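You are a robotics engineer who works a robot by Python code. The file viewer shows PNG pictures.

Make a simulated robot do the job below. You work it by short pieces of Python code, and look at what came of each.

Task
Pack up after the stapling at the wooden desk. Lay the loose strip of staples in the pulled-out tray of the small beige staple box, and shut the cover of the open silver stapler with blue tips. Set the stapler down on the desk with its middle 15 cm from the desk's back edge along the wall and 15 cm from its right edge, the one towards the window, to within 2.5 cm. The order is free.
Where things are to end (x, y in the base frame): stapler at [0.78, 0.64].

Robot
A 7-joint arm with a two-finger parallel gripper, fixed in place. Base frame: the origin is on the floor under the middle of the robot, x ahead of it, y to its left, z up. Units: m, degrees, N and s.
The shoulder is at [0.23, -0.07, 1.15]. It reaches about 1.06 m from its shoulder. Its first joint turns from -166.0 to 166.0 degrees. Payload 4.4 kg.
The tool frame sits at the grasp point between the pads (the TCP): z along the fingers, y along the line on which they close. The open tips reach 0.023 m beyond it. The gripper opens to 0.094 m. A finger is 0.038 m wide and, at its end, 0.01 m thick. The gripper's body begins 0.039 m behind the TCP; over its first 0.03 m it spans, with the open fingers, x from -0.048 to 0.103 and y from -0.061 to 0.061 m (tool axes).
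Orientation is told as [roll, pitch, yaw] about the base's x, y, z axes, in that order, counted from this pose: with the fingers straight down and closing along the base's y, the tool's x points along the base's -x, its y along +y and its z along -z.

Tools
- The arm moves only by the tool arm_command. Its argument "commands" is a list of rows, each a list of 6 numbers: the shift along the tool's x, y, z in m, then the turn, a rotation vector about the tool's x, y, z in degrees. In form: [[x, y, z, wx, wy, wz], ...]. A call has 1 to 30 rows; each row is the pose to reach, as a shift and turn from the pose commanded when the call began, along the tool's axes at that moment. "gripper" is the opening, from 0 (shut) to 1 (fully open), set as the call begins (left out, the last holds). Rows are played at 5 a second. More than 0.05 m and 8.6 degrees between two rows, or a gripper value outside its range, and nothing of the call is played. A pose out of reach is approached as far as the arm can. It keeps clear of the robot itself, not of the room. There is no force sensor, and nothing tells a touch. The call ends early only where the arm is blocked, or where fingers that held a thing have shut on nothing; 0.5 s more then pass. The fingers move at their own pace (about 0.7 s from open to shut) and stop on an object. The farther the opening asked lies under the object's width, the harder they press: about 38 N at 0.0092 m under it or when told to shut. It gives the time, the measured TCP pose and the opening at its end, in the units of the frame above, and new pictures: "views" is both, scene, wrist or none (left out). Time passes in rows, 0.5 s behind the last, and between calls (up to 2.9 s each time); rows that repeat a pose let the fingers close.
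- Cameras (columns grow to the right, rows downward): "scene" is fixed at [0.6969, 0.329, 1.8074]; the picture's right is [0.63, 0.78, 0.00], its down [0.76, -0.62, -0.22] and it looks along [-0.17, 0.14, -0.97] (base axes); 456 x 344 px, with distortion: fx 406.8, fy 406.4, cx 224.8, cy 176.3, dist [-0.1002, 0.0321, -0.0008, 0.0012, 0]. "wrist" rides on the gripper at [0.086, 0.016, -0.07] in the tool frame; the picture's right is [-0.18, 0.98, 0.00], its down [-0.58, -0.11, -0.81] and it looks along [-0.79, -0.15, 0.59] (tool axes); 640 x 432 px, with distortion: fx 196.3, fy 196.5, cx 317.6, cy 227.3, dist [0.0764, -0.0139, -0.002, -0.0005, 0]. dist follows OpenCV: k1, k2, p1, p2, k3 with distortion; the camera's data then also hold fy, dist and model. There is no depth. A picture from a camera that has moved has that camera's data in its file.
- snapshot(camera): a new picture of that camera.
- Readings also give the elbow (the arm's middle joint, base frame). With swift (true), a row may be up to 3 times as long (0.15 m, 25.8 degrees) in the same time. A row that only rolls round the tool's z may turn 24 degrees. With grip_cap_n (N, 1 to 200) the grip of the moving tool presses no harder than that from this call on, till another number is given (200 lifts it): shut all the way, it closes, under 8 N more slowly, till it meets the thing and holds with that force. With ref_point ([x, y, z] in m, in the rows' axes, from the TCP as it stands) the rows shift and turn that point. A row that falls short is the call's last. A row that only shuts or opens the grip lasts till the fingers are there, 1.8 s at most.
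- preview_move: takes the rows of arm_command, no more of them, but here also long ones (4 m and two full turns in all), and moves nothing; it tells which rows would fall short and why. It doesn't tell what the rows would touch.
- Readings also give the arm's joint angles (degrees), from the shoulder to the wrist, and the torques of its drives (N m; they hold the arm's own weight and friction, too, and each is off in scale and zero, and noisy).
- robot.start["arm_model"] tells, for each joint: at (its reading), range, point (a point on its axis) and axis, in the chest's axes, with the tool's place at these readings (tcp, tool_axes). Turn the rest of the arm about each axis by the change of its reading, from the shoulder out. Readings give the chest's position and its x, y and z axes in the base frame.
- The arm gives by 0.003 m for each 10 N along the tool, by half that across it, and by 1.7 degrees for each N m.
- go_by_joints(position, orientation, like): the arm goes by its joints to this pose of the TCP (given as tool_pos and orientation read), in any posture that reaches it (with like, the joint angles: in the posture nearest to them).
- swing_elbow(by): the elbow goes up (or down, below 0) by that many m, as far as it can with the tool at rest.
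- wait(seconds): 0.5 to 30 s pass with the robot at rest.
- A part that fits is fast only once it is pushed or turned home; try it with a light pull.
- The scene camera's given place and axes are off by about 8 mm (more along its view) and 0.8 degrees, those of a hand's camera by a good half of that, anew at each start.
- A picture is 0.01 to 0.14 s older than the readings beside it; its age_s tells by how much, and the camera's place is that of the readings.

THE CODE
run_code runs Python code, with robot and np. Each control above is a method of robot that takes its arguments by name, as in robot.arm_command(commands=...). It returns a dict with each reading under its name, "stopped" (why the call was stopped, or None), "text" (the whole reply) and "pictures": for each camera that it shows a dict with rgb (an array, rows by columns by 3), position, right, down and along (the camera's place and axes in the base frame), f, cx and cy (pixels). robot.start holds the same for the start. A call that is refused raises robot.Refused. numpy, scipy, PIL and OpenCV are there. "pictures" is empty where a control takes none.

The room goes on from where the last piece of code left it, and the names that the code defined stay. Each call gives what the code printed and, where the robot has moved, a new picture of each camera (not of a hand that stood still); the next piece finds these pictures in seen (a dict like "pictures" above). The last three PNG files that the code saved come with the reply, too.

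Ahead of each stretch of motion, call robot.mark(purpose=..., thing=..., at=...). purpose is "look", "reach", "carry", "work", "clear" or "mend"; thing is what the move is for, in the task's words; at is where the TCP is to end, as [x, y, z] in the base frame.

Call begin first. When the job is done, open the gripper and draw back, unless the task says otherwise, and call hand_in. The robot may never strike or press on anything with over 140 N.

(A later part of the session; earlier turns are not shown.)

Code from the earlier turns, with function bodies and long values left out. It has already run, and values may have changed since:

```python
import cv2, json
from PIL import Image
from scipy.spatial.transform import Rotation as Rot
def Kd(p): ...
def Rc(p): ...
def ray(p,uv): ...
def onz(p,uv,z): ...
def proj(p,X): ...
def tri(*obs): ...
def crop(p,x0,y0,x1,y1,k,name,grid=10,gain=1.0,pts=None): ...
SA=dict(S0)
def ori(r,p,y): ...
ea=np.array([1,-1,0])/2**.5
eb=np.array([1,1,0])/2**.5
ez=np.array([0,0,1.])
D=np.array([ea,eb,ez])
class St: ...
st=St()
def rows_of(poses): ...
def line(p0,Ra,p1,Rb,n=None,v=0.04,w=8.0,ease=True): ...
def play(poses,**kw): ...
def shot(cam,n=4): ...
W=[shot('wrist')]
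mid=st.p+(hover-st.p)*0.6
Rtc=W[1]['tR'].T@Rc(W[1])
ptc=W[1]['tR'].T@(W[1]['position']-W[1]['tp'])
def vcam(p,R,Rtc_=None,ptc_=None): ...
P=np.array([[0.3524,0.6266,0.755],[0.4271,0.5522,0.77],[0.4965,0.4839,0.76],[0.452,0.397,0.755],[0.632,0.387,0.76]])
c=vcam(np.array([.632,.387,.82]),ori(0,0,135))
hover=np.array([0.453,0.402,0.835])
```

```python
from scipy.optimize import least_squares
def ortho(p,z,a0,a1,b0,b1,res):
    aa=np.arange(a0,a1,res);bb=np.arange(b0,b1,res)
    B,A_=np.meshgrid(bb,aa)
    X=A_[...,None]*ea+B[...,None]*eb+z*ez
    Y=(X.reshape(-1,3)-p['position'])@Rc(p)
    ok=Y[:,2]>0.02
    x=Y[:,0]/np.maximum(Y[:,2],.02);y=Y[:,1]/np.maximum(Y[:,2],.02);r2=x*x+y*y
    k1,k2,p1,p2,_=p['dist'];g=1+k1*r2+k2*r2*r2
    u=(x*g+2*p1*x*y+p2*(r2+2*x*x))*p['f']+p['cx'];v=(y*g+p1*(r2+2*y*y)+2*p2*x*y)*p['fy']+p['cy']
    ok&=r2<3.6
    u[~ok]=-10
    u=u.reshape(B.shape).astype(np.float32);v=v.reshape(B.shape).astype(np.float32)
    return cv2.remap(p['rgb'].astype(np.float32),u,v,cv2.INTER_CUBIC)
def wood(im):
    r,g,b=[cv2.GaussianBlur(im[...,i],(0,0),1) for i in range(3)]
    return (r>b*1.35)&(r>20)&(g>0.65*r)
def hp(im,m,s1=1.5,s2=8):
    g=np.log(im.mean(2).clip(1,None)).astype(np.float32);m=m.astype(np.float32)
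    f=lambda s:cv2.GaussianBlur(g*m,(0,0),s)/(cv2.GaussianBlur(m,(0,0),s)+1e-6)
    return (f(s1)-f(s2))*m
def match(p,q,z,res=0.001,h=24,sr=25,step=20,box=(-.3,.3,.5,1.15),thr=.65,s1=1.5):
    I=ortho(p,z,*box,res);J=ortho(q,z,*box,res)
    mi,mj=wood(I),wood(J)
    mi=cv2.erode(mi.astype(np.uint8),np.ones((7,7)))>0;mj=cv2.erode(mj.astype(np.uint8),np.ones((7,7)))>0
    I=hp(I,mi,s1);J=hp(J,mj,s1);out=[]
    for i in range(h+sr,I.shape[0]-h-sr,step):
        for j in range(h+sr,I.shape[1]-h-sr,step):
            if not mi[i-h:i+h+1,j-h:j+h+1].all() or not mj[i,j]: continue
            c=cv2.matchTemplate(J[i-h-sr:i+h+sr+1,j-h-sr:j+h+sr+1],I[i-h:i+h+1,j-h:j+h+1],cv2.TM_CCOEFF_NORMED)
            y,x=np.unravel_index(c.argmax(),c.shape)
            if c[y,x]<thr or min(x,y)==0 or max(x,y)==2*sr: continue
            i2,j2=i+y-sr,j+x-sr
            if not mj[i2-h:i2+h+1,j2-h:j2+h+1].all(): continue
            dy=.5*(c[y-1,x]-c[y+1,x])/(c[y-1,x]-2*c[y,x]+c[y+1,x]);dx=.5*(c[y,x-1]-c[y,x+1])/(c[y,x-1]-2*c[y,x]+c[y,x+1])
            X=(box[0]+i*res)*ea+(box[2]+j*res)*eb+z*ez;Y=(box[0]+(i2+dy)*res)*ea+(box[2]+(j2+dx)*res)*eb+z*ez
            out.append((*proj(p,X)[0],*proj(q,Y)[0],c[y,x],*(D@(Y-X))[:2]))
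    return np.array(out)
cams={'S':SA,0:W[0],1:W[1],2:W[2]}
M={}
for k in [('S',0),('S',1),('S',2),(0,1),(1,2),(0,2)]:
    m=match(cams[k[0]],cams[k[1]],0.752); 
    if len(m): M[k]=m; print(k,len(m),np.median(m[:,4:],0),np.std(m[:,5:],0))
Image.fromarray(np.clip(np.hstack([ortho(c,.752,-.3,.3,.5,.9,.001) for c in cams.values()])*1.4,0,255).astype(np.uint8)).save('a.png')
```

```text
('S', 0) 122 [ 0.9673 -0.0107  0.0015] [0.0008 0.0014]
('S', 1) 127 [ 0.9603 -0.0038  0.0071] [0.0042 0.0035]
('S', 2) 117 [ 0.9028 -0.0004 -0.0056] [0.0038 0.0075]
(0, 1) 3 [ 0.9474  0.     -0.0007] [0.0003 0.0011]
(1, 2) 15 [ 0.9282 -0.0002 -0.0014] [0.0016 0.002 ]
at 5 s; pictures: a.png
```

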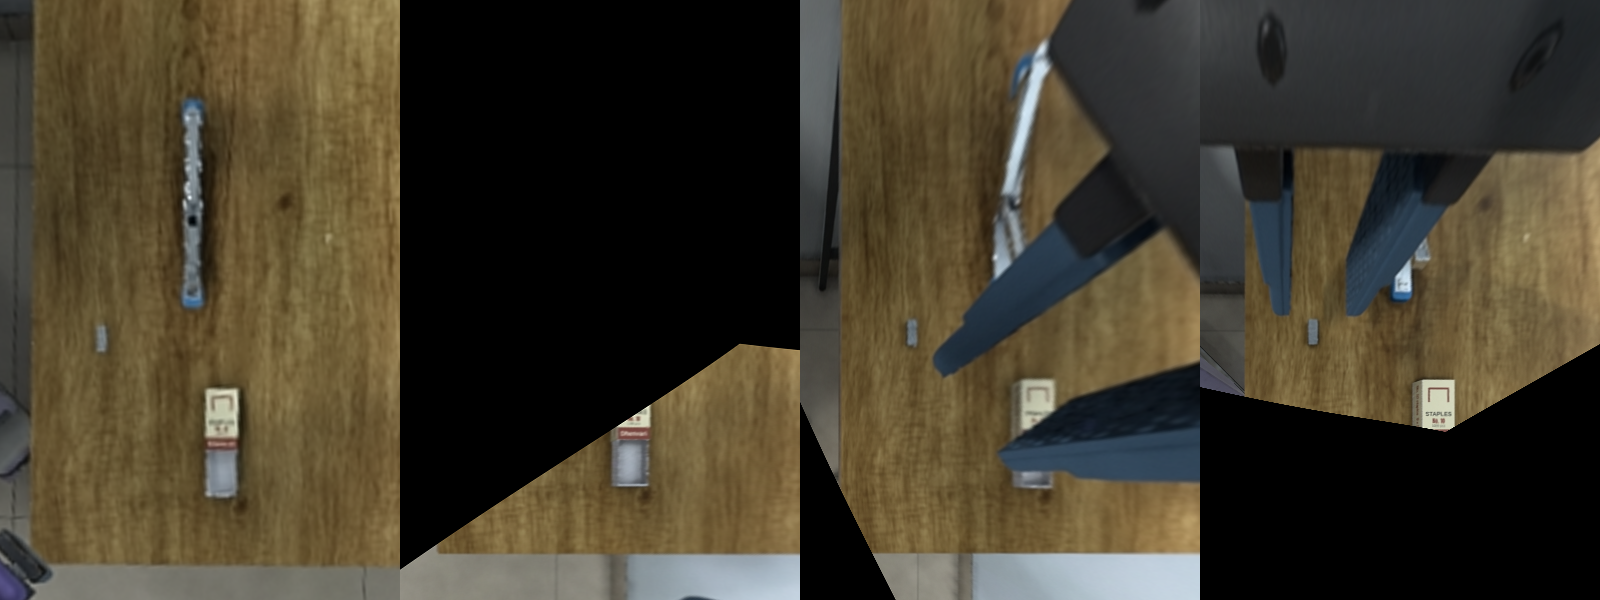

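```python
Rtc=Rot.from_matrix([w['tR'].T@Rc(w) for w in W]).mean().as_matrix(); ptc=np.mean([w['tR'].T@(w['position']-w['tp']) for w in W],0)
def adj(p,d):
    q=dict(p);R=Rc(p);q['position']=p['position']+R@d[:3];R=R@Rot.from_rotvec(d[3:]).as_matrix();q['right'],q['down'],q['along']=R.T;return q
def basew(w):
    # mean of the two noisy readings of the camera pose
    c=vcam(w['tp'],w['tR']);q=dict(w);q['position']=(c['position']+w['position'])/2
    R=Rot.from_matrix([Rc(c),Rc(w)]).mean().as_matrix();q['right'],q['down'],q['along']=R.T;return q
def onzs(p,uv,z):
    K,d=Kd(p);n=cv2.undistortPointsIter(np.ascontiguousarray(np.array(uv,float)[:,None,:]),K,d,None,None,(3,50,1e-9))[:,0]
    v=np.c_[n,np.ones(len(n))]@Rc(p).T;o=p['position'];return o+v*((z-o[2])/v[:,2])[:,None]
fing=[(.0939,-1,1,(228.8,175.3)),(.0343,-1,1,(277,168.7)),(.0939,-1,-1,(255.8,215)),(.0343,-1,-1,(294.3,208.7)),(.0939,1,1,(396,149.3)),(.0343,1,1,(339,158.8)),(.0939,1,-1,(387.8,197))]
def build(x,WB):
    c={'S':adj(SA,x[6:12])}
    for i,w in enumerate(WB): c[i]=adj(w,x[:6]+x[16+6*i:22+6*i])
    return c
def resid(x,WB,usef):
    c=build(x,WB);z=x[12];o=[]
    for (i,j),m in M.items():
        e=(onzs(c[i],m[:,:2],z)-onzs(c[j],m[:,2:4],z))@D.T
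        o.append((e[:,:2]/[.0012,.0007]).ravel())
    o+= [x[:3]/.003,x[3:6]/.005,x[6:9]/.008,x[9:12]/.01,(x[16:].reshape(-1,6)/([.0003]*3+[.001]*3)).ravel(),(x[13:16]-[.0185,0,.023])/[.001,.001,.0005]]
    if usef:
        ct=adj(vcam(np.zeros(3),np.eye(3)),x[:6])
        for w,sy,sx,uv in fing: o.append((proj(ct,[sx*x[13],sy*(w/2+x[14]),x[15]])[0]-uv)/1.0)
    return np.concatenate(o)
def fit(usef=True):
    WB=[basew(w) for w in W]
    x0=np.zeros(16+6*len(W));x0[12:16]=.752,.0185,0,.023
    f=least_squares(resid,x0,args=(WB,usef),loss='soft_l1',x_scale=.001)
    sd=np.sqrt(np.diag(np.linalg.inv(f.jac.T@f.jac)))
    print('wrist',Rtc@f.x[:3],np.degrees(f.x[3:6]),'scene',f.x[6:9],np.degrees(f.x[9:12]),'z',f.x[12:16],'sdz',sd[12],'med',np.median(abs(f.fun)))
    return f.x,build(f.x,WB)
for u in (False,True):
    X,C=fit(u); zd=X[12]
    for uv in [(299.3,132.7),(310.3,130.5),(316.3,159),(306.3,160.2)]: print(D@onz(C[2],uv,zd+.0048))
    print('S',D@onz(C['S'],(186.5,179),zd+.0048))
print(X[16:].reshape(-1,6))
crop(W[2],0,0,170,130,8,'a.png',gain=1.5)
crop(W[2],285,120,330,170,20,'b.png',gain=1.5,grid=5)
```

```text
wrist [ 0.001   0.0034 -0.0012] [-0.309  -0.3078 -0.1473] scene [0.0032 0.0009 0.0115] [ 0.4168  0.3077 -0.1765] z [0.7487 0.0185 0.     0.023 ] sdz 0.0033410745135730013 med 0.12167896838939184
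[0.0435 0.6148 0.7535]
[0.0436 0.6058 0.7535]
[0.0181 0.606  0.7535]
[0.0185 0.6151 0.7535]
S [0.031  0.6099 0.7535]
wrist [ 0.0007  0.0036 -0.0037] [-0.3009 -0.1188 -0.2828] scene [ 0.0038 -0.0006  0.0098] [ 0.4153  0.25   -0.3996] z [0.7512 0.0183 0.0012 0.0231] sdz 0.0012817354084037006 med 0.12497905292138634
[0.043  0.6143 0.756 ]
[0.0431 0.6054 0.756 ]
[0.0176 0.6055 0.756 ]
[0.018  0.6145 0.756 ]
S [0.0305 0.6094 0.756 ]
[[ 0.     -0.      0.0001 -0.     -0.0008 -0.0005]
 [-0.     -0.0002 -0.0002  0.0002  0.0001  0.0009]
 [-0.0001  0.0002  0.     -0.0002  0.0003 -0.0005]]
at 5 s; pictures: a.png, b.png
```

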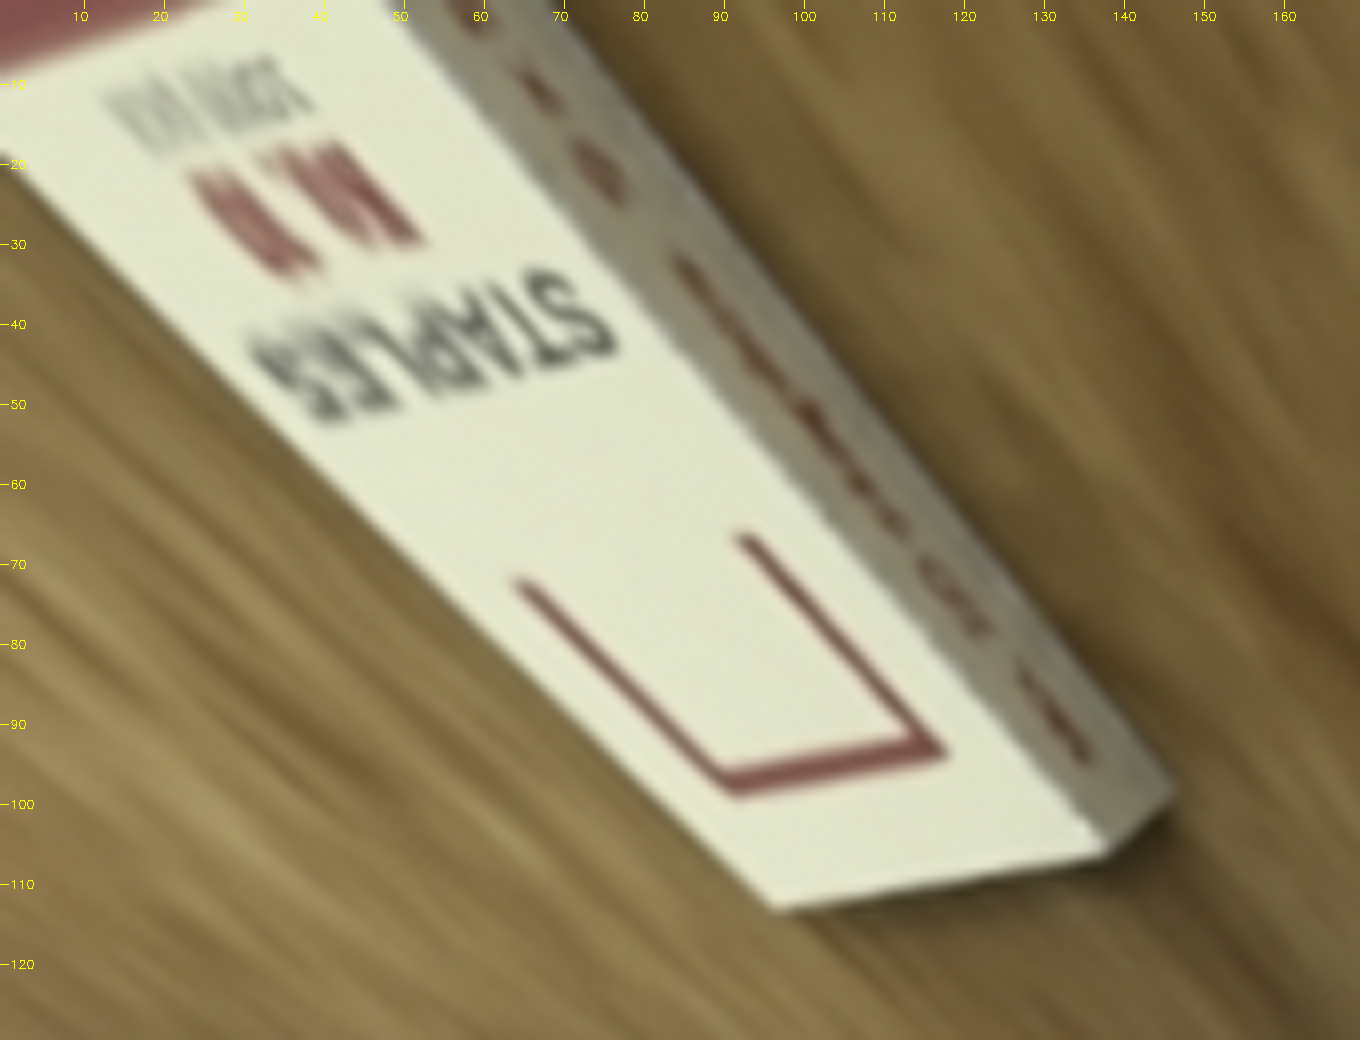

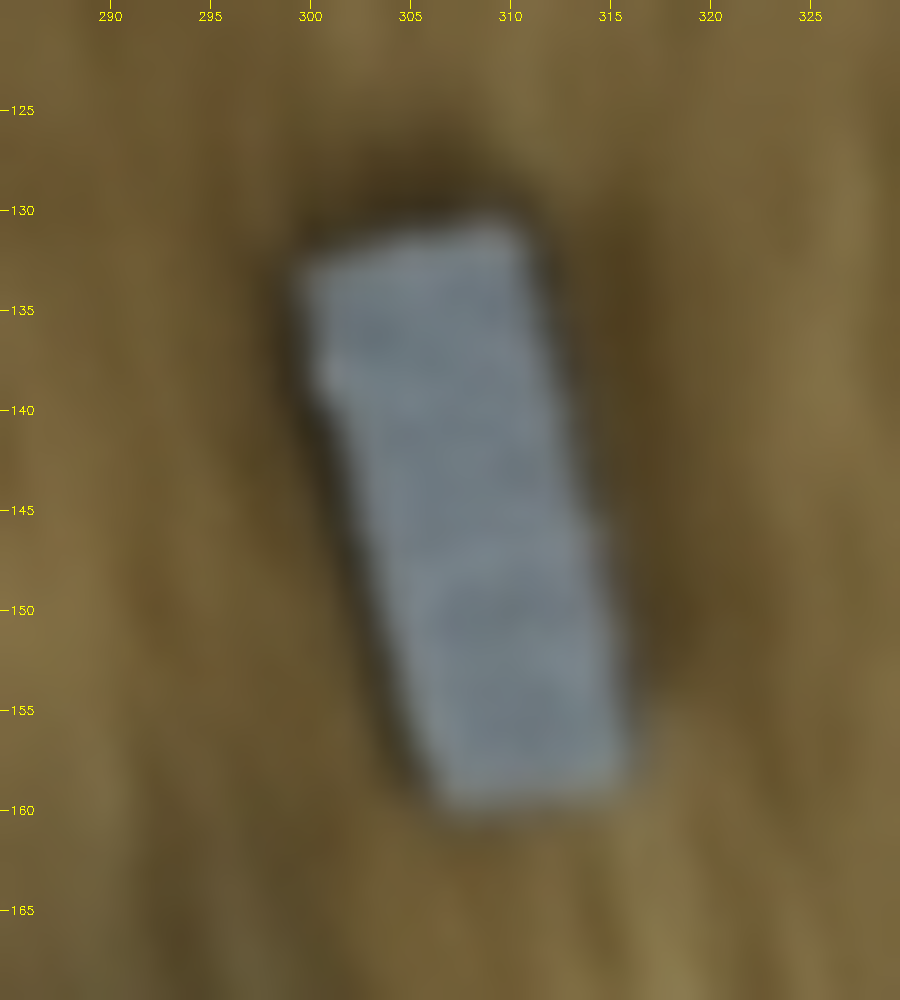

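```python
def T(*o):
    X_,e=tri(*[(C[k],uv) for k,uv in o]); return D@X_,np.array(e).tolist()
print('box far-back top',T((2,(96.3,113.5)),(1,(307.5,206.7)),('S',(236.2,202.5))))
print('box far-front top',T((2,(138,106.3)),(1,(315,195.3)),('S',(223.5,201.5))))
print('box far-front bottom',D@onz(C[2],(146.5,98.5),zd))
print('tray c1',T(('S',(219.5,242.4)),(0,(457.3,56.4)),(1,(249.8,174.5))))
print('tray c2',T(('S',(231.2,243.4)),(0,(468.3,72.3)),(1,(246,186))))
print('tray bottom',D@onz(C[0],(455.3,54.3),zd),D@onz(C[1],(251,168.3),zd))
for uv in [(457.3,56.4),(468.3,72.5),(499,14.5),(509.5,33.5)]: print(D@onz(C[0],uv,zd+.0135))
Image.fromarray(np.clip(np.hstack([ortho(c,zd+.0135,.07,.2,.70,.76,.00015) for c in C.values()])*1.4,0,255).astype(np.uint8)).save('a.png')
ct=adj(vcam(np.zeros(3),np.eye(3)),X[:6])
def onx(c,uv,x):
    o,v=ray(c,uv);return o+v*(x-o[0])/v[0]
for uv in [(339,158.8),(345,157.5),(351,156.7),(356,159),(358.3,164),(362,182),(366.5,182.8),(377,228)]: print(uv,onx(ct,uv,.0185)-[0,.0343/2,0])
for uv in [(277,168.7),(270,169.3),(263,172.5),(260,180),(255.5,195),(249.5,199.5)]: print(uv,onx(ct,uv,.0185)+[0,.0343/2,0])
```

```text
box far-back top (array([0.08  , 0.7455, 0.763 ]), [[0.0, 0.2], [0.1, -0.0], [0.0, 0.1]])
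box far-front top (array([0.0807, 0.7127, 0.7648]), [[-0.2, -0.1], [-0.2, -0.1], [-0.0, -0.1]])
box far-front bottom [0.0801 0.7143 0.7512]
tray c1 (array([0.1851, 0.7135, 0.7656]), [[-0.1, -0.5], [0.7, 1.1], [-0.5, -1.2]])
tray c2 (array([0.1854, 0.7436, 0.7633]), [[0.0, 0.0], [-0.4, 0.1], [0.2, 0.2]])
tray bottom [0.1843 0.7153 0.7512] [0.1851 0.7161 0.7512]
[0.185  0.712  0.7647]
[0.1853 0.7431 0.7647]
[0.1404 0.7133 0.7647]
[0.14   0.7431 0.7647]
(339, 158.8) [0.0185 0.0011 0.0228]
(345, 157.5) [0.0185 0.0044 0.0231]
(351, 156.7) [0.0185 0.0077 0.0229]
(356, 159) [0.0185 0.0101 0.0202]
(358.3, 164) [0.0185 0.0108 0.0157]
(362, 182) [0.0185 0.0111 0.0017]
(366.5, 182.8) [0.0185 0.0131 0.0007]
(377, 228) [ 0.0185  0.0136 -0.0263]
(277, 168.7) [ 0.0185 -0.0009  0.0227]
(270, 169.3) [ 0.0185 -0.0053  0.0231]
(263, 172.5) [ 0.0185 -0.0093  0.0211]
(260, 180) [ 0.0185 -0.01    0.0147]
(255.5, 195) [ 0.0185 -0.0104  0.0029]
(249.5, 199.5) [ 0.0185 -0.0132  0.0001]
at 5 s; pictures: a.png
```

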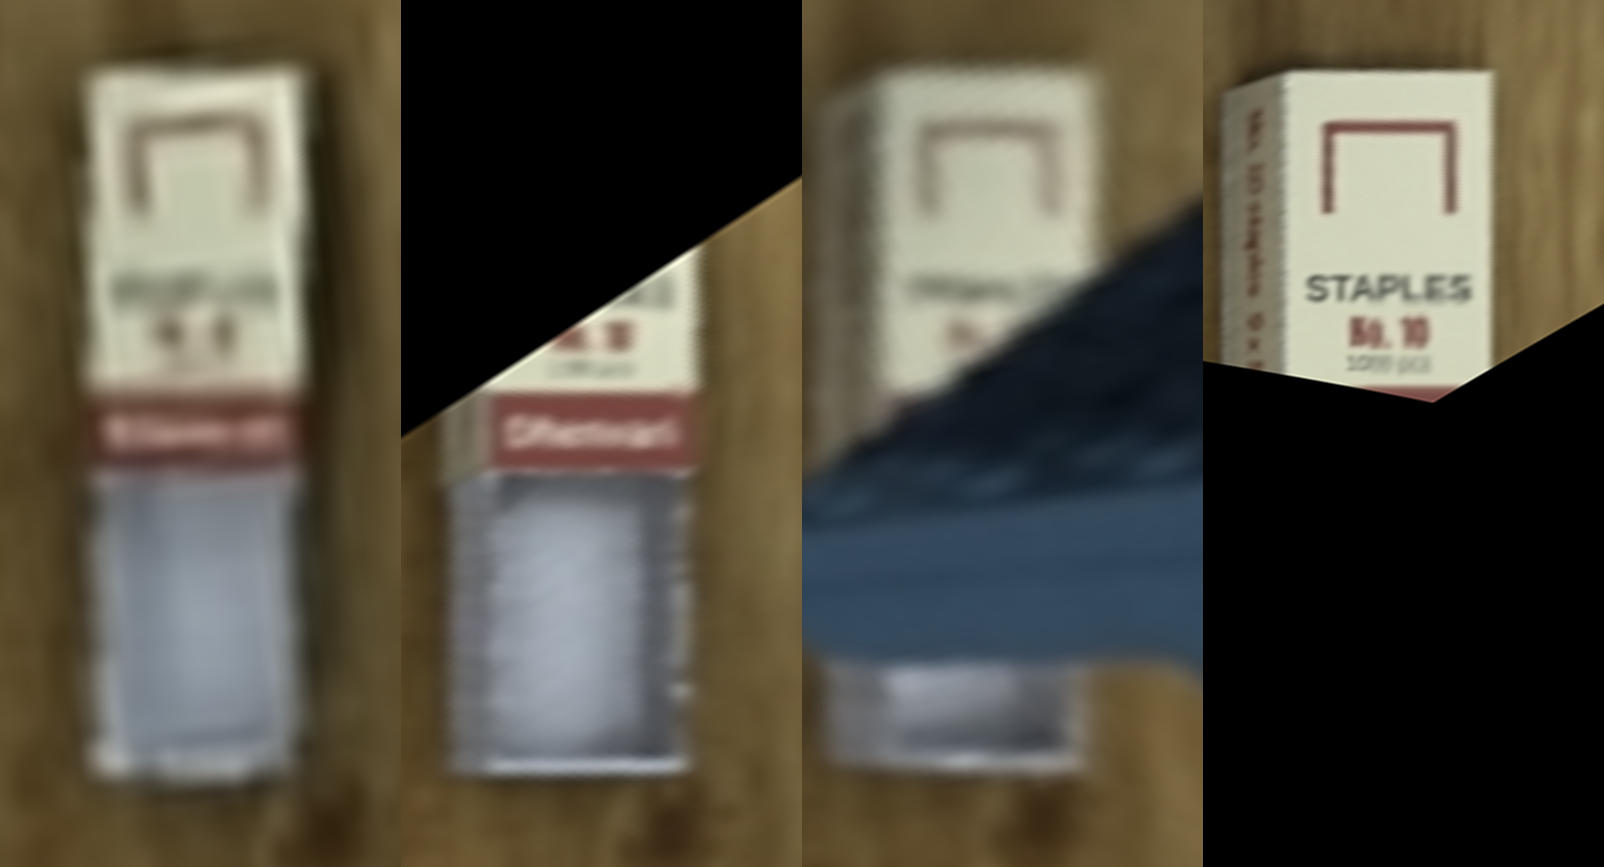

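```python
def P3(a,b,z): return a*ea+b*eb+z*ez
err=np.array([-0.0006,-0.001,0.0014])
g=P3(0.0304,0.6099,0.7755)
robot.mark(purpose='reach',thing='loose strip of staples',at=g.tolist())
r=play(line(st.p,st.R,g-err,ori(0,0,135),n=5),gripper=0.22)
W.append(shot('wrist'))
print(D@np.array(r['tool_pos']))
crop(W[3],0,0,640,432,2,'a.png',grid=50,gain=1.3)
crop(W[3],260,140,380,250,10,'b.png',gain=1.8)
```

```text
t 6.4 stopped None pos [0.4533, 0.4097, 0.7743] ori [0.2, 0.1, 135.0] w 0.0212 err [-0.0001 -0.0011  0.0002]
  q [-54.6, 60.1, 12.7, 111.7, -51.0, 14.2, -23.8] tau [0.63, -32.46, 2.33, -4.31, -0.29, -0.09, -0.03]
[0.0308 0.6102 0.7743]
at 6 s; pictures: scene, wrist, a.png, b.png
```

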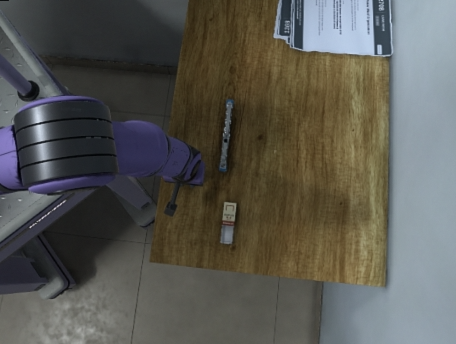

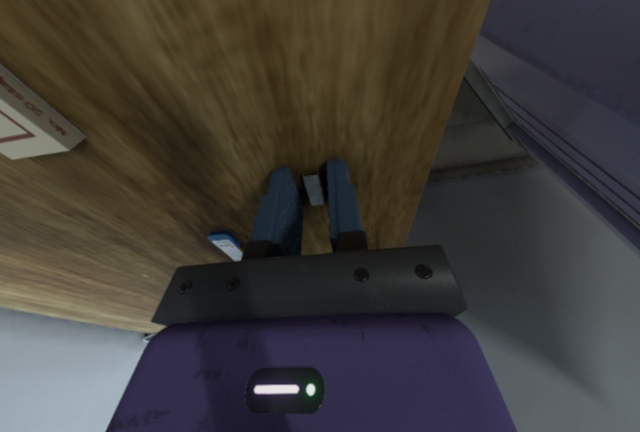

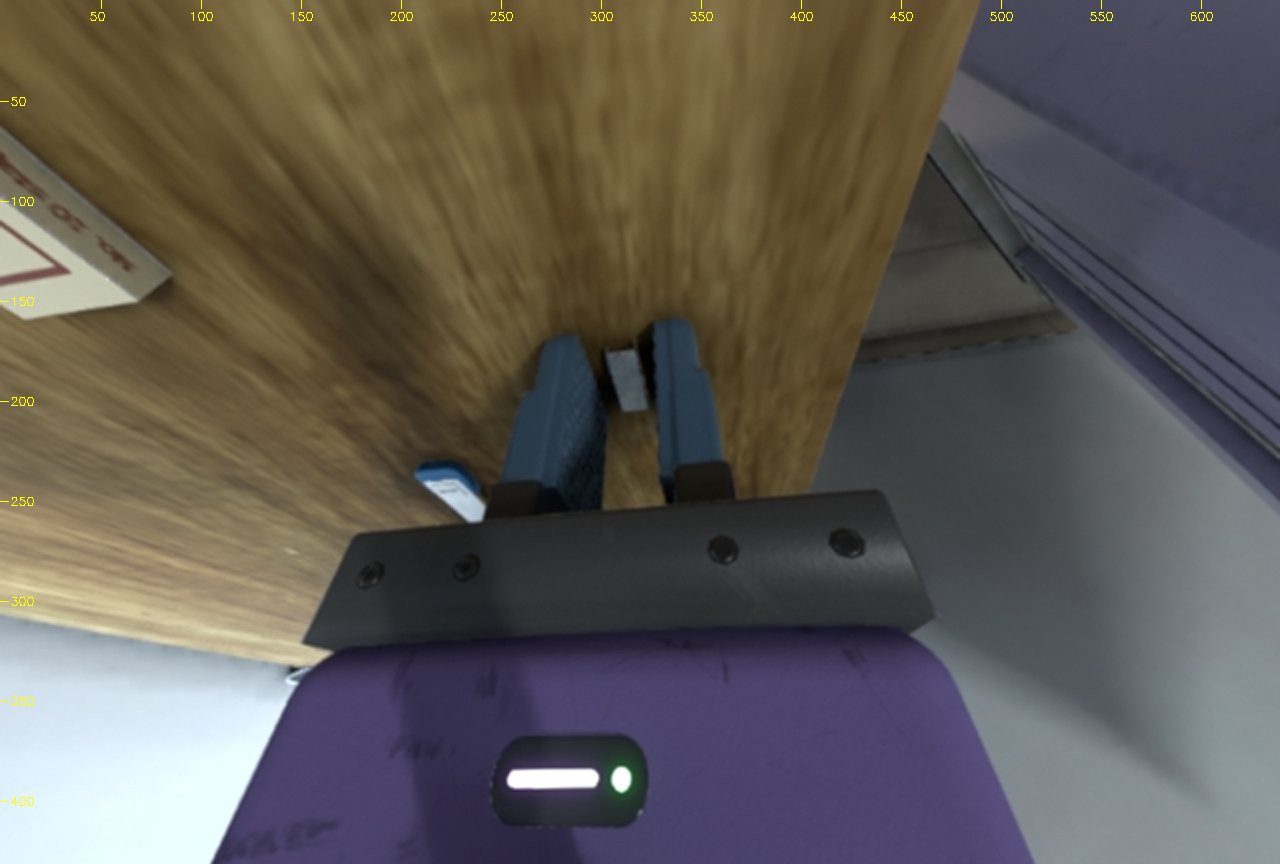

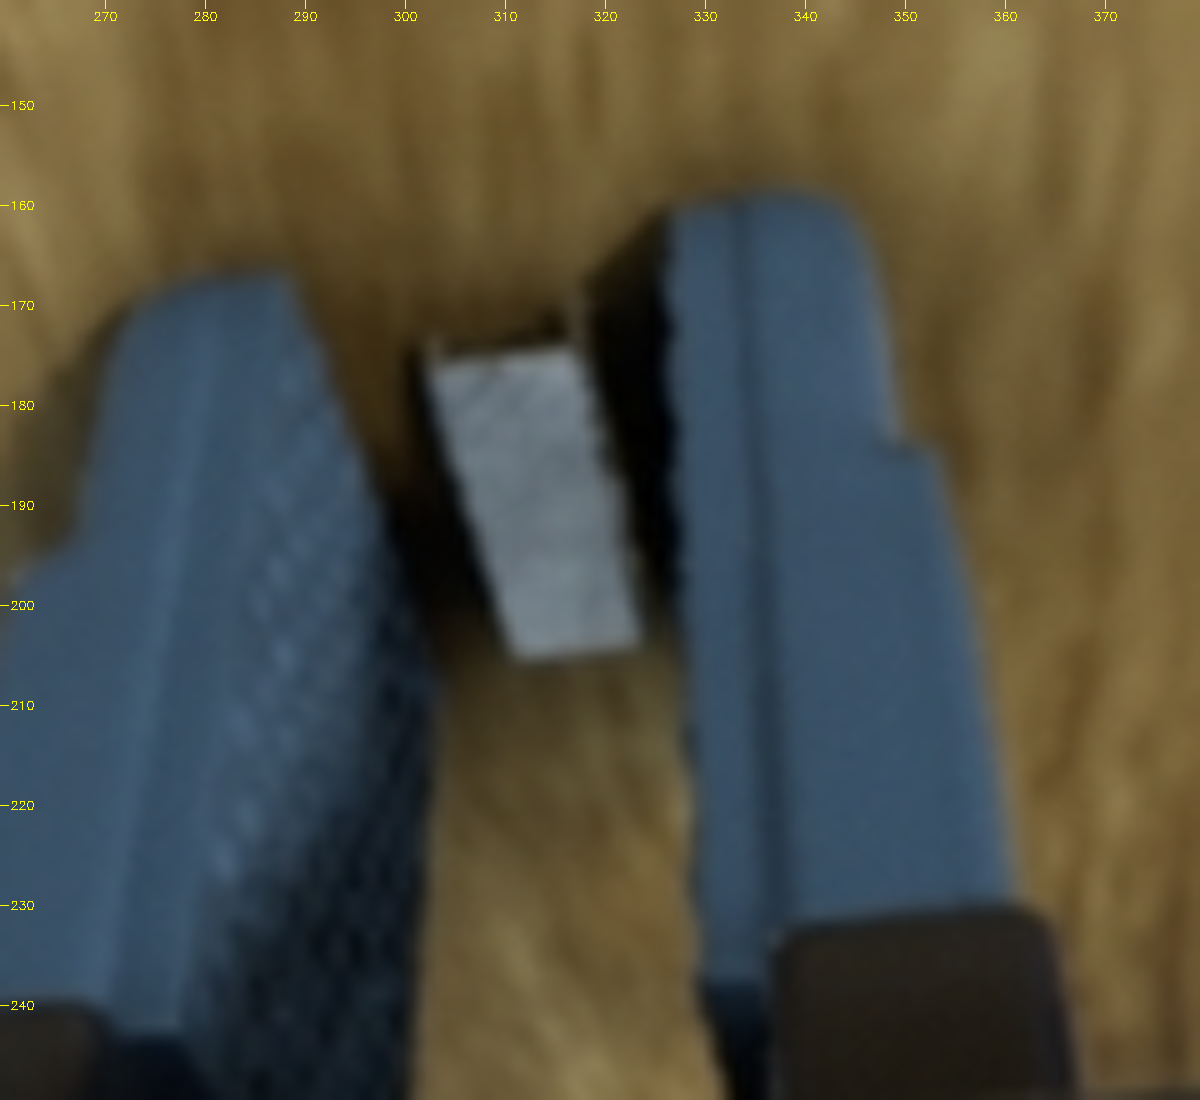

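```python
r=play([(st.p,st.R)],gripper=0.0,grip_cap_n=8)
w=shot('wrist');crop(w,260,140,380,250,10,'b.png',gain=1.8)
def rematch(keys,**kw):
    for k in keys:
        m=match(C[k[0]],C[k[1]],zd,sr=6,thr=.8,box=(-.3,.3,.5,1.15),**kw)
        if len(m): M[k]=m; print(k,len(m),np.median(m[:,4:],0),np.std(m[:,5:],0))
def cw(w): return adj(basew(w),X[:6])
C[3]=cw(W[3])
rematch([('S',0),('S',1),('S',2),('S',3),(1,2),(2,3),(1,3),(0,1)])
X,C=fit();zd=X[12]
for u2,u3 in zip([(299.3,132.7),(310.3,130.3),(316.3,159),(306.3,160.2)],[(302.3,176),(317.2,173.8),(323.6,204),(310.8,205.7)]): print(T((2,u2),(3,u3)))
```

```text
t 7.7 stopped None pos [0.4534, 0.4095, 0.7747] ori [0.2, -0.1, 135.1] w 0.0088 err [ 0.     -0.0013  0.0006]
  q [-54.6, 60.0, 12.7, 111.8, -51.1, 14.1, -23.8] tau [0.55, -32.66, 2.58, -4.08, -0.22, -0.01, -0.1]
('S', 0) 113 [ 0.9758 -0.     -0.    ] [0.0001 0.0001]
('S', 1) 126 [ 0.9776 -0.     -0.    ] [0.0002 0.0001]
('S', 2) 129 [ 0.961   0.0001 -0.    ] [0.0002 0.0001]
('S', 3) 43 [ 0.9336  0.002  -0.0025] [0.0008 0.0008]
(1, 2) 14 [ 0.9295 -0.0002 -0.0001] [0.0002 0.0001]
(2, 3) 43 [ 0.9728  0.0018 -0.0024] [0.0006 0.0008]
(1, 3) 1 [ 0.9004  0.001  -0.0023] [0. 0.]
(0, 1) 9 [ 0.9464 -0.0001  0.    ] [0.0002 0.    ]
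wrist [ 0.0006  0.0036 -0.0036] [-0.2822 -0.1039 -0.3049] scene [ 0.0068 -0.002   0.0081] [ 0.3494  0.1104 -0.385 ] z [0.7504 0.0183 0.0012 0.0231] sdz 0.0010932880703443042 med 0.09099335893531629
(array([0.0418, 0.6146, 0.7534]), [[0.1, -0.0], [-0.2, 0.0]])
(array([0.0428, 0.6053, 0.7547]), [[0.2, -0.0], [-0.2, 0.0]])
(array([0.0173, 0.6054, 0.7553]), [[0.0, -0.0], [-0.0, 0.0]])
(array([0.0186, 0.6142, 0.7565]), [[0.1, -0.0], [-0.1, 0.0]])
at 8 s; pictures: scene, wrist, b.png
```

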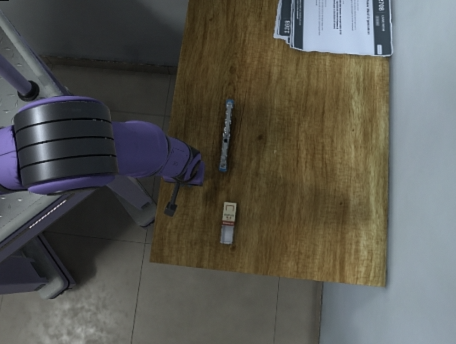

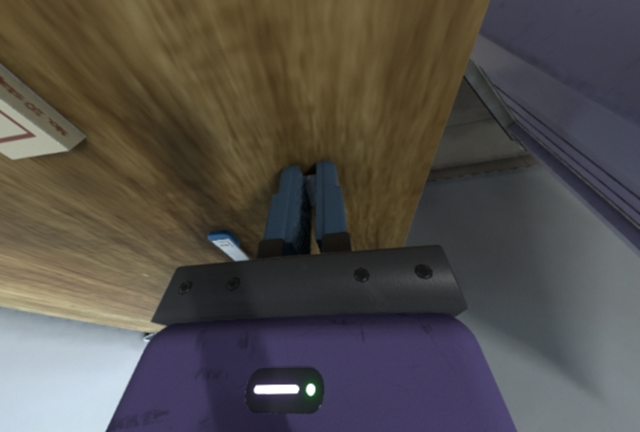

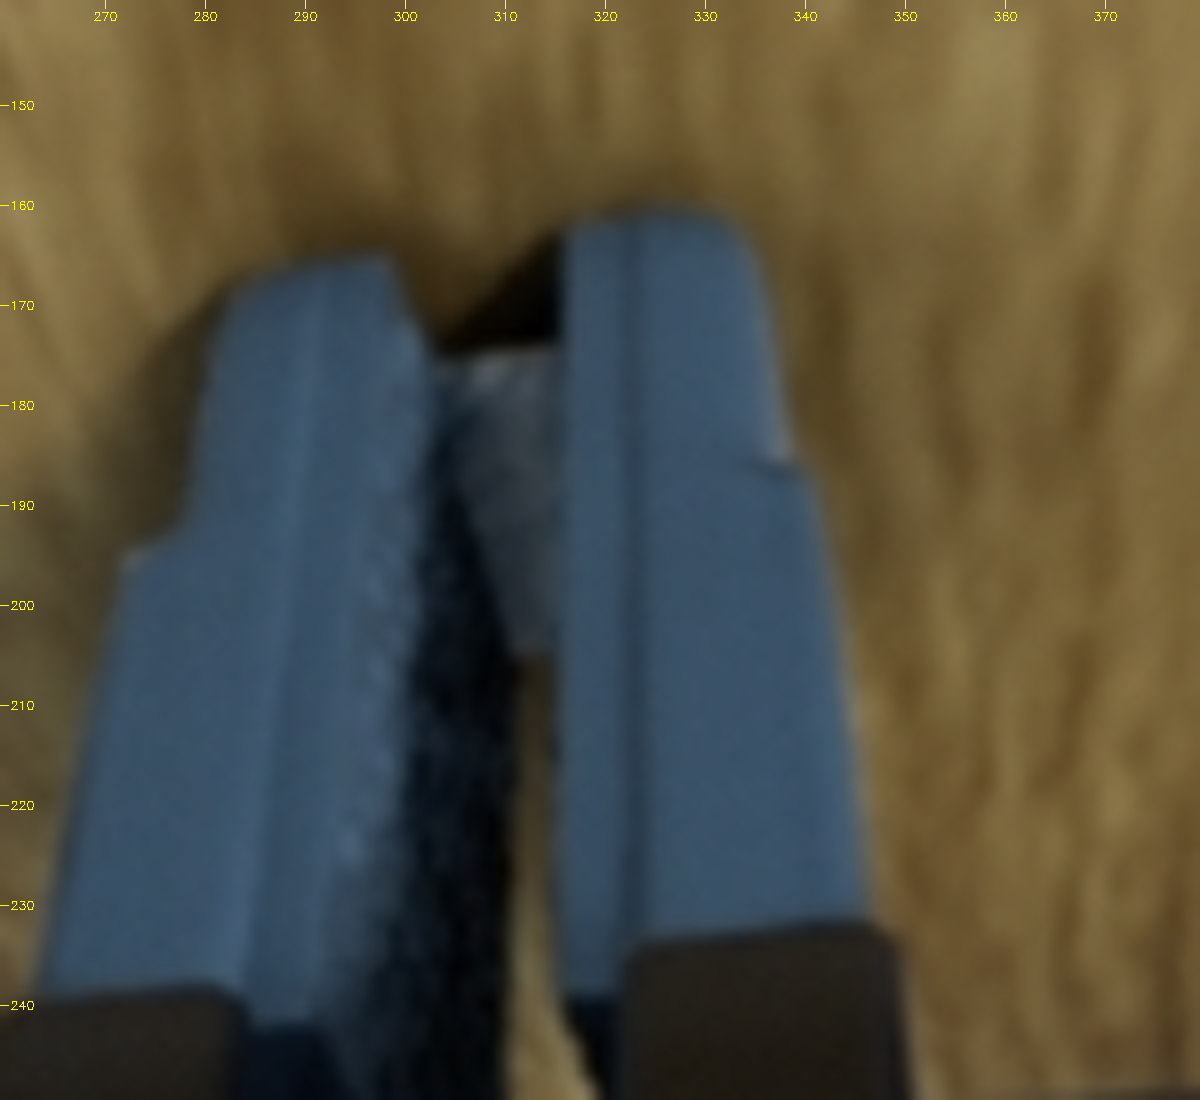

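```python
from math import comb
def bez(ctrl,Ra,Rb,n):
    ctrl=np.array(ctrl,float);k=len(ctrl)-1;rv=Rot.from_matrix(Ra.T@Rb).as_rotvec();o=[]
    for i in range(1,n+1):
        t=i/n;u=0.6*t+0.4*(3*t*t-2*t**3)
        o.append((sum(comb(k,j)*t**j*(1-t)**(k-j)*ctrl[j] for j in range(k+1)),Ra@Rot.from_rotvec(rv*u).as_matrix()))
    return o
err=np.array([0,-0.001,0.0005])
tg=P3(0.1627,0.7283,0.803)-err
robot.mark(purpose='carry',thing='loose strip of staples',at=P3(0.1627,0.7283,0.787).tolist())
r=play(bez([st.p,st.p+ez*.06,tg+ez*.035,tg],st.R,ori(0,0,135),10))
W.append(shot('wrist'));C[4]=cw(W[4])
print(D@np.array(r['tool_pos']))
crop(W[4],0,0,640,432,2,'a.png',grid=50,gain=1.3)
crop(W[4],250,100,380,220,9,'b.png',gain=1.5)
rematch([('S',4),(0,4),(1,4)])
X,C=fit();zd=X[12]
```

```text
t 10.2 stopped None pos [0.6285, 0.4, 0.8033] ori [0.0, -0.2, 135.1] w 0.0089 err [-0.0015 -0.0009  0.0008]
  q [-32.2, 62.8, 23.9, 98.8, -47.6, 28.9, -47.7] tau [0.47, -35.07, 4.87, -6.37, -0.3, -0.16, -0.06]
[0.1616 0.7273 0.8033]
('S', 4) 115 [ 0.9684  0.0001 -0.0007] [0.0003 0.0004]
(0, 4) 50 [ 0.9625  0.0001 -0.0007] [0.0003 0.0003]
(1, 4) 29 [ 0.9859  0.0001 -0.0006] [0.0001 0.0001]
wrist [ 0.0006  0.0036 -0.0037] [-0.2765 -0.1458 -0.3013] scene [ 0.008  -0.0025  0.0086] [ 0.3128  0.0394 -0.3516] z [0.7506 0.0183 0.0012 0.0231] sdz 0.000828992050892097 med 0.09342441964605065
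at 10 s; pictures: scene, wrist, a.png, b.png
```

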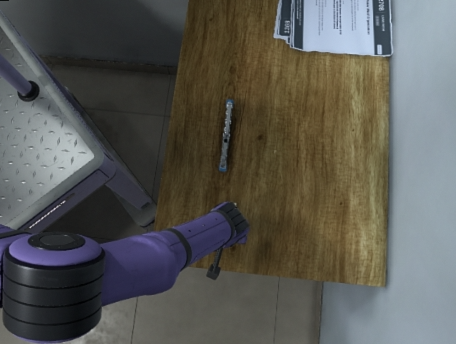

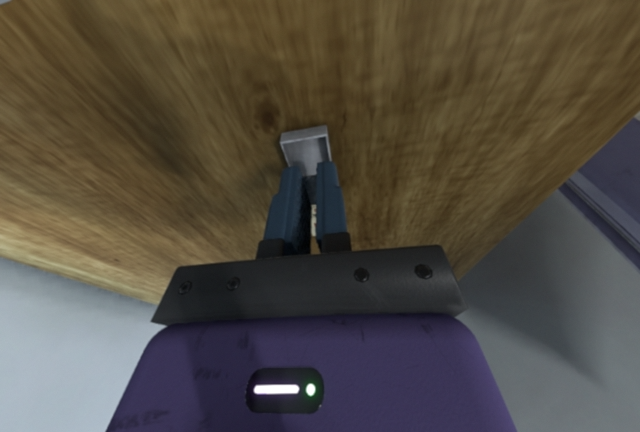

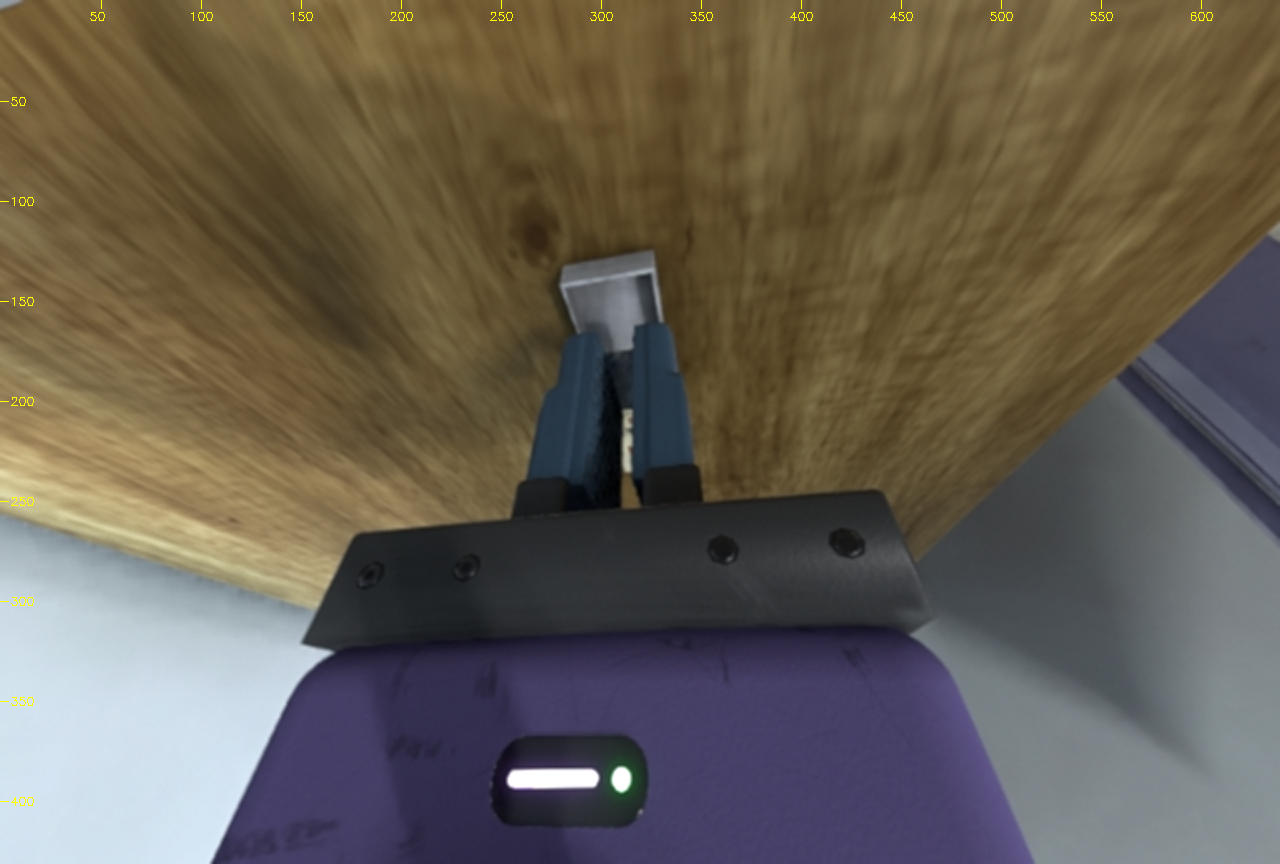

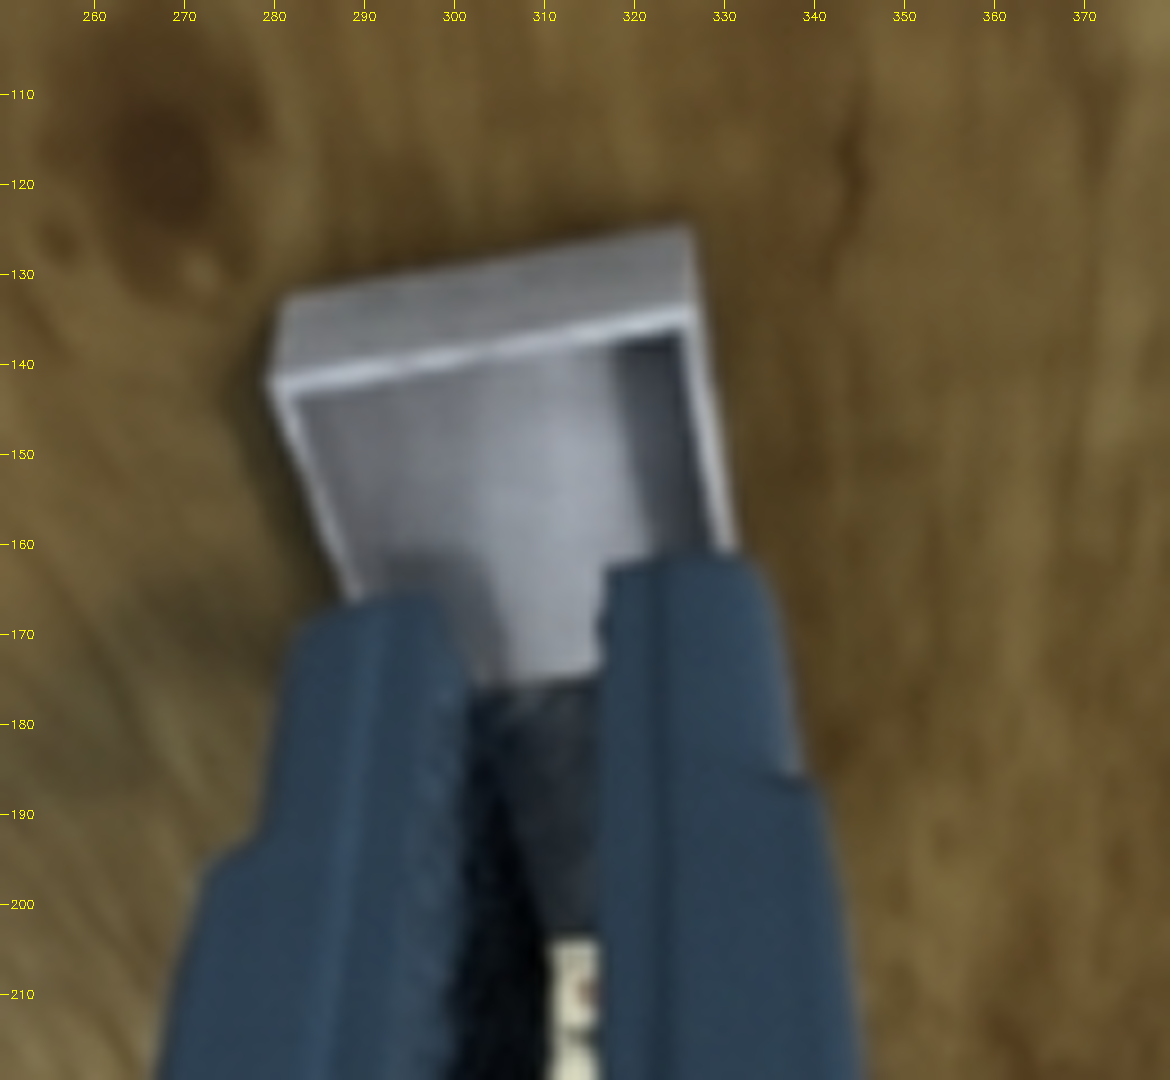

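```python
def ona(c,uv,a):
    o,v=ray(c,uv);return D@(o+v*(a-o@ea)/(v@ea))
def onb(c,uv,b):
    o,v=ray(c,uv);return D@(o+v*(b-o@eb)/(v@eb))
b1=D@onz(C[4],(281.2,132.5),zd+.0005);b2=D@onz(C[4],(326.3,124.7),zd+.0005);print(b1,b2)
print(ona(C[4],(279.2,141.5),b1[0]),ona(C[4],(327.3,133.3),b2[0]))
print(T((4,(280.3,142.3)),(0,(468.3,71.5)),(1,(246.3,185.7))))
for uv in [(281.8,143.5),(325.3,136),(290,166),(329,160.5)]: print(D@onz(C[4],uv,zd+.0125))
print('box far-front top',T((2,(138,106.3)),(1,(315,195.3)),('S',(223.5,201.5)),(3,(68,150.3))))
# stapler
print('base tip',T((2,(231,189.3)),(3,(217,234)),('S',(222.3,170.8))))
for n,uv,z in [('st top',(229.5,98.7),.775),('st hinge',(225.8,135),.77),('st bot',(222.3,171),.757)]: print(n,D@onz(C['S'],uv,z))
```

```text
[0.1851 0.7444 0.7511] [0.1848 0.7149 0.7511]
[0.1851 0.7445 0.7612] [0.1848 0.7145 0.7609]
(array([0.1852, 0.7435, 0.7621]), [[0.2, -0.3], [-0.4, 0.4], [0.4, 0.3]])
[0.1846 0.7428 0.7631]
[0.1846 0.7158 0.7631]
[0.1682 0.7427 0.7631]
[0.1678 0.7158 0.7631]
box far-front top (array([0.0806, 0.713 , 0.7638]), [[0.1, -0.1], [-0.2, -0.2], [0.0, -0.1], [-0.2, 0.5]])
base tip (array([-0.0033,  0.7   ,  0.7544]), [[0.0, -0.2], [-1.5, -0.5], [-0.2, -0.4]])
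st top [-0.2001  0.6989  0.775 ]
st hinge [-0.0972  0.6999  0.77  ]
st bot [-0.0011  0.7009  0.757 ]
at 10 s; pictures: none, as the robot has not moved
```

```python
def toolpose(c):
    ct=adj(vcam(np.zeros(3),np.eye(3)),X[:6]);R=Rc(c)@Rc(ct).T;return c['position']-R@ct['position'],R
for i in range(5): print(D@toolpose(C[i])[0],D@W[i]['tp'],D@W[i]['cp'])
err=toolpose(C[4])[0]-st.p; err[2]=0.0004
r=play(line(st.p,st.R,P3(0.1635,0.7293,0.7857)-err,st.R,n=3))
print(D@np.array(r['tool_pos']))
w=shot('wrist');crop(w,250,100,380,220,9,'a.png',gain=1.5)
```

```text
[0.2878 0.5534 1.0437] [0.2877 0.5535 1.0437] [0.2877 0.5535 1.0437]
[0.1395 0.5812 0.9263] [0.1399 0.5815 0.9262] [0.1384 0.5816 0.9245]
[0.0363 0.6033 0.8362] [0.036  0.6029 0.8365] [0.0361 0.6046 0.835 ]
[0.0302 0.6099 0.7752] [0.0308 0.6102 0.7743] [0.0301 0.611  0.7741]
[0.162  0.7271 0.8037] [0.1616 0.7273 0.8033] [0.162  0.729  0.8025]
t 11.1 stopped None pos [0.632, 0.3998, 0.7849] ori [0.0, -0.2, 135.1] w 0.0089 err [-0.0007 -0.0016 -0.0004]
  q [-32.7, 64.7, 23.1, 97.4, -48.1, 28.2, -47.6] tau [0.53, -35.36, 5.15, -5.69, -0.26, -0.13, -0.01]
[0.1642 0.7296 0.7849]
at 11 s; pictures: scene, wrist, a.png
```

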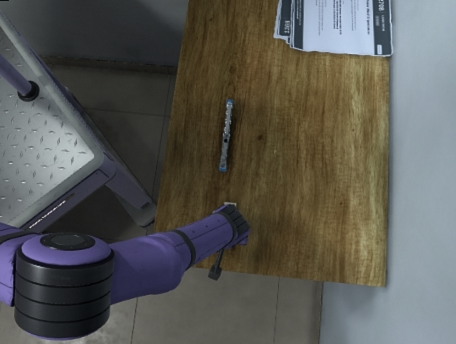

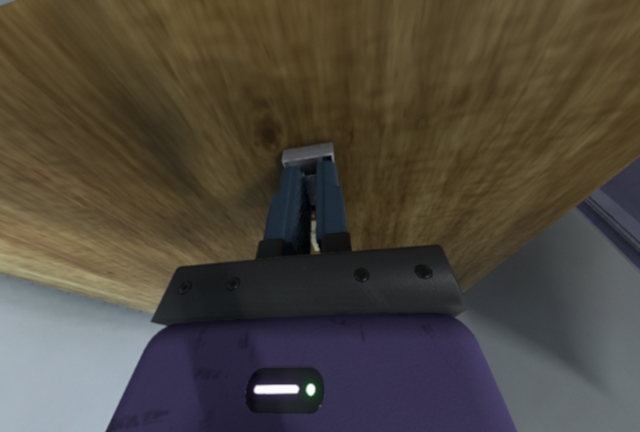

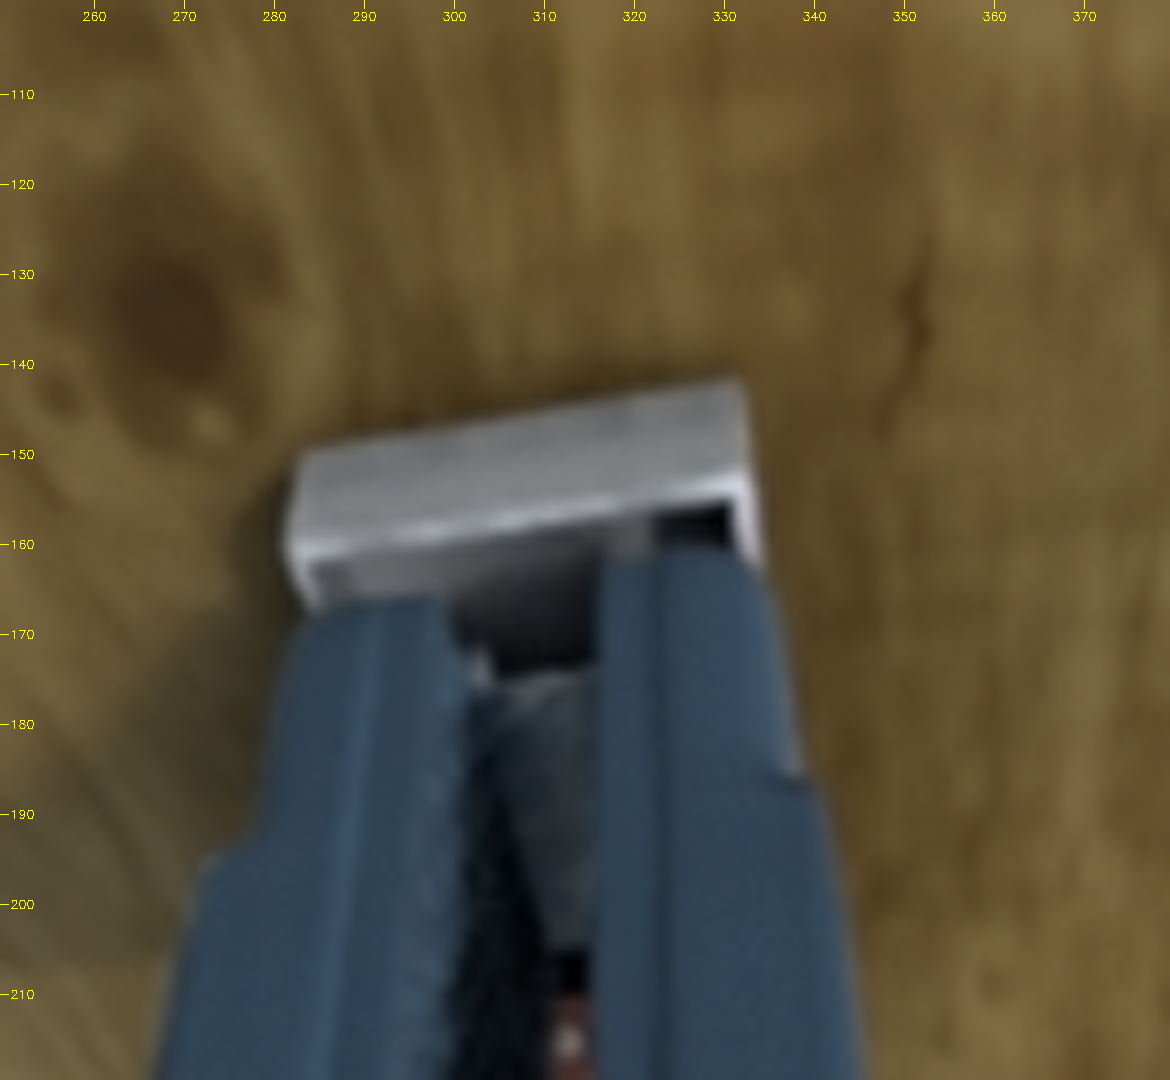

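```python
robot.mark(purpose='clear',thing='loose strip of staples',at=P3(0.1635,0.7293,0.786).tolist())
r=play([(st.p,st.R)],gripper=0.16)
w=shot('wrist');crop(w,250,100,380,220,9,'a.png',gain=1.8)
def side(p,b,a0,a1,z0,z1,res,name=None,gain=1.4):
    aa=np.arange(a0,a1,res);zz=np.arange(z1,z0,-res);A_,Z=np.meshgrid(aa,zz)
    uv=proj(p,(A_[...,None]*ea+b*eb+Z[...,None]*ez).reshape(-1,3)).reshape(*Z.shape,2).astype(np.float32)
    c=np.clip(cv2.remap(p['rgb'].astype(np.float32),uv[...,0],uv[...,1],cv2.INTER_CUBIC)*gain,0,255).astype(np.uint8)
    for a in np.arange(np.ceil(a0*100),a1*100): x=int((a/100-a0)/res);cv2.line(c,(x,0),(x,8),(255,255,0));cv2.putText(c,'%d'%(a*10),(x-14,20),0,.4,(255,255,0))
    for z in np.arange(np.ceil(z0*100),z1*100): y=int((z1-z/100)/res);cv2.line(c,(0,y),(8,y),(255,255,0));cv2.putText(c,'%d'%(z*10),(10,y+4),0,.4,(255,255,0))
    if name: Image.fromarray(c).save(name)
    return c
side(C[1],0.693,-.22,.02,.73,.83,.0002,'b.png');
```

```text
t 12.2 stopped None pos [0.6325, 0.4005, 0.7872] ori [0.1, -0.2, 135.1] w 0.0155 err [-0.0002 -0.0009  0.0019]
  q [-32.5, 64.7, 23.2, 97.4, -48.1, 28.4, -47.8] tau [0.51, -34.74, 5.36, -6.53, -0.2, -0.1, -0.09]
at 12 s; pictures: scene, wrist, a.png, b.png
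```

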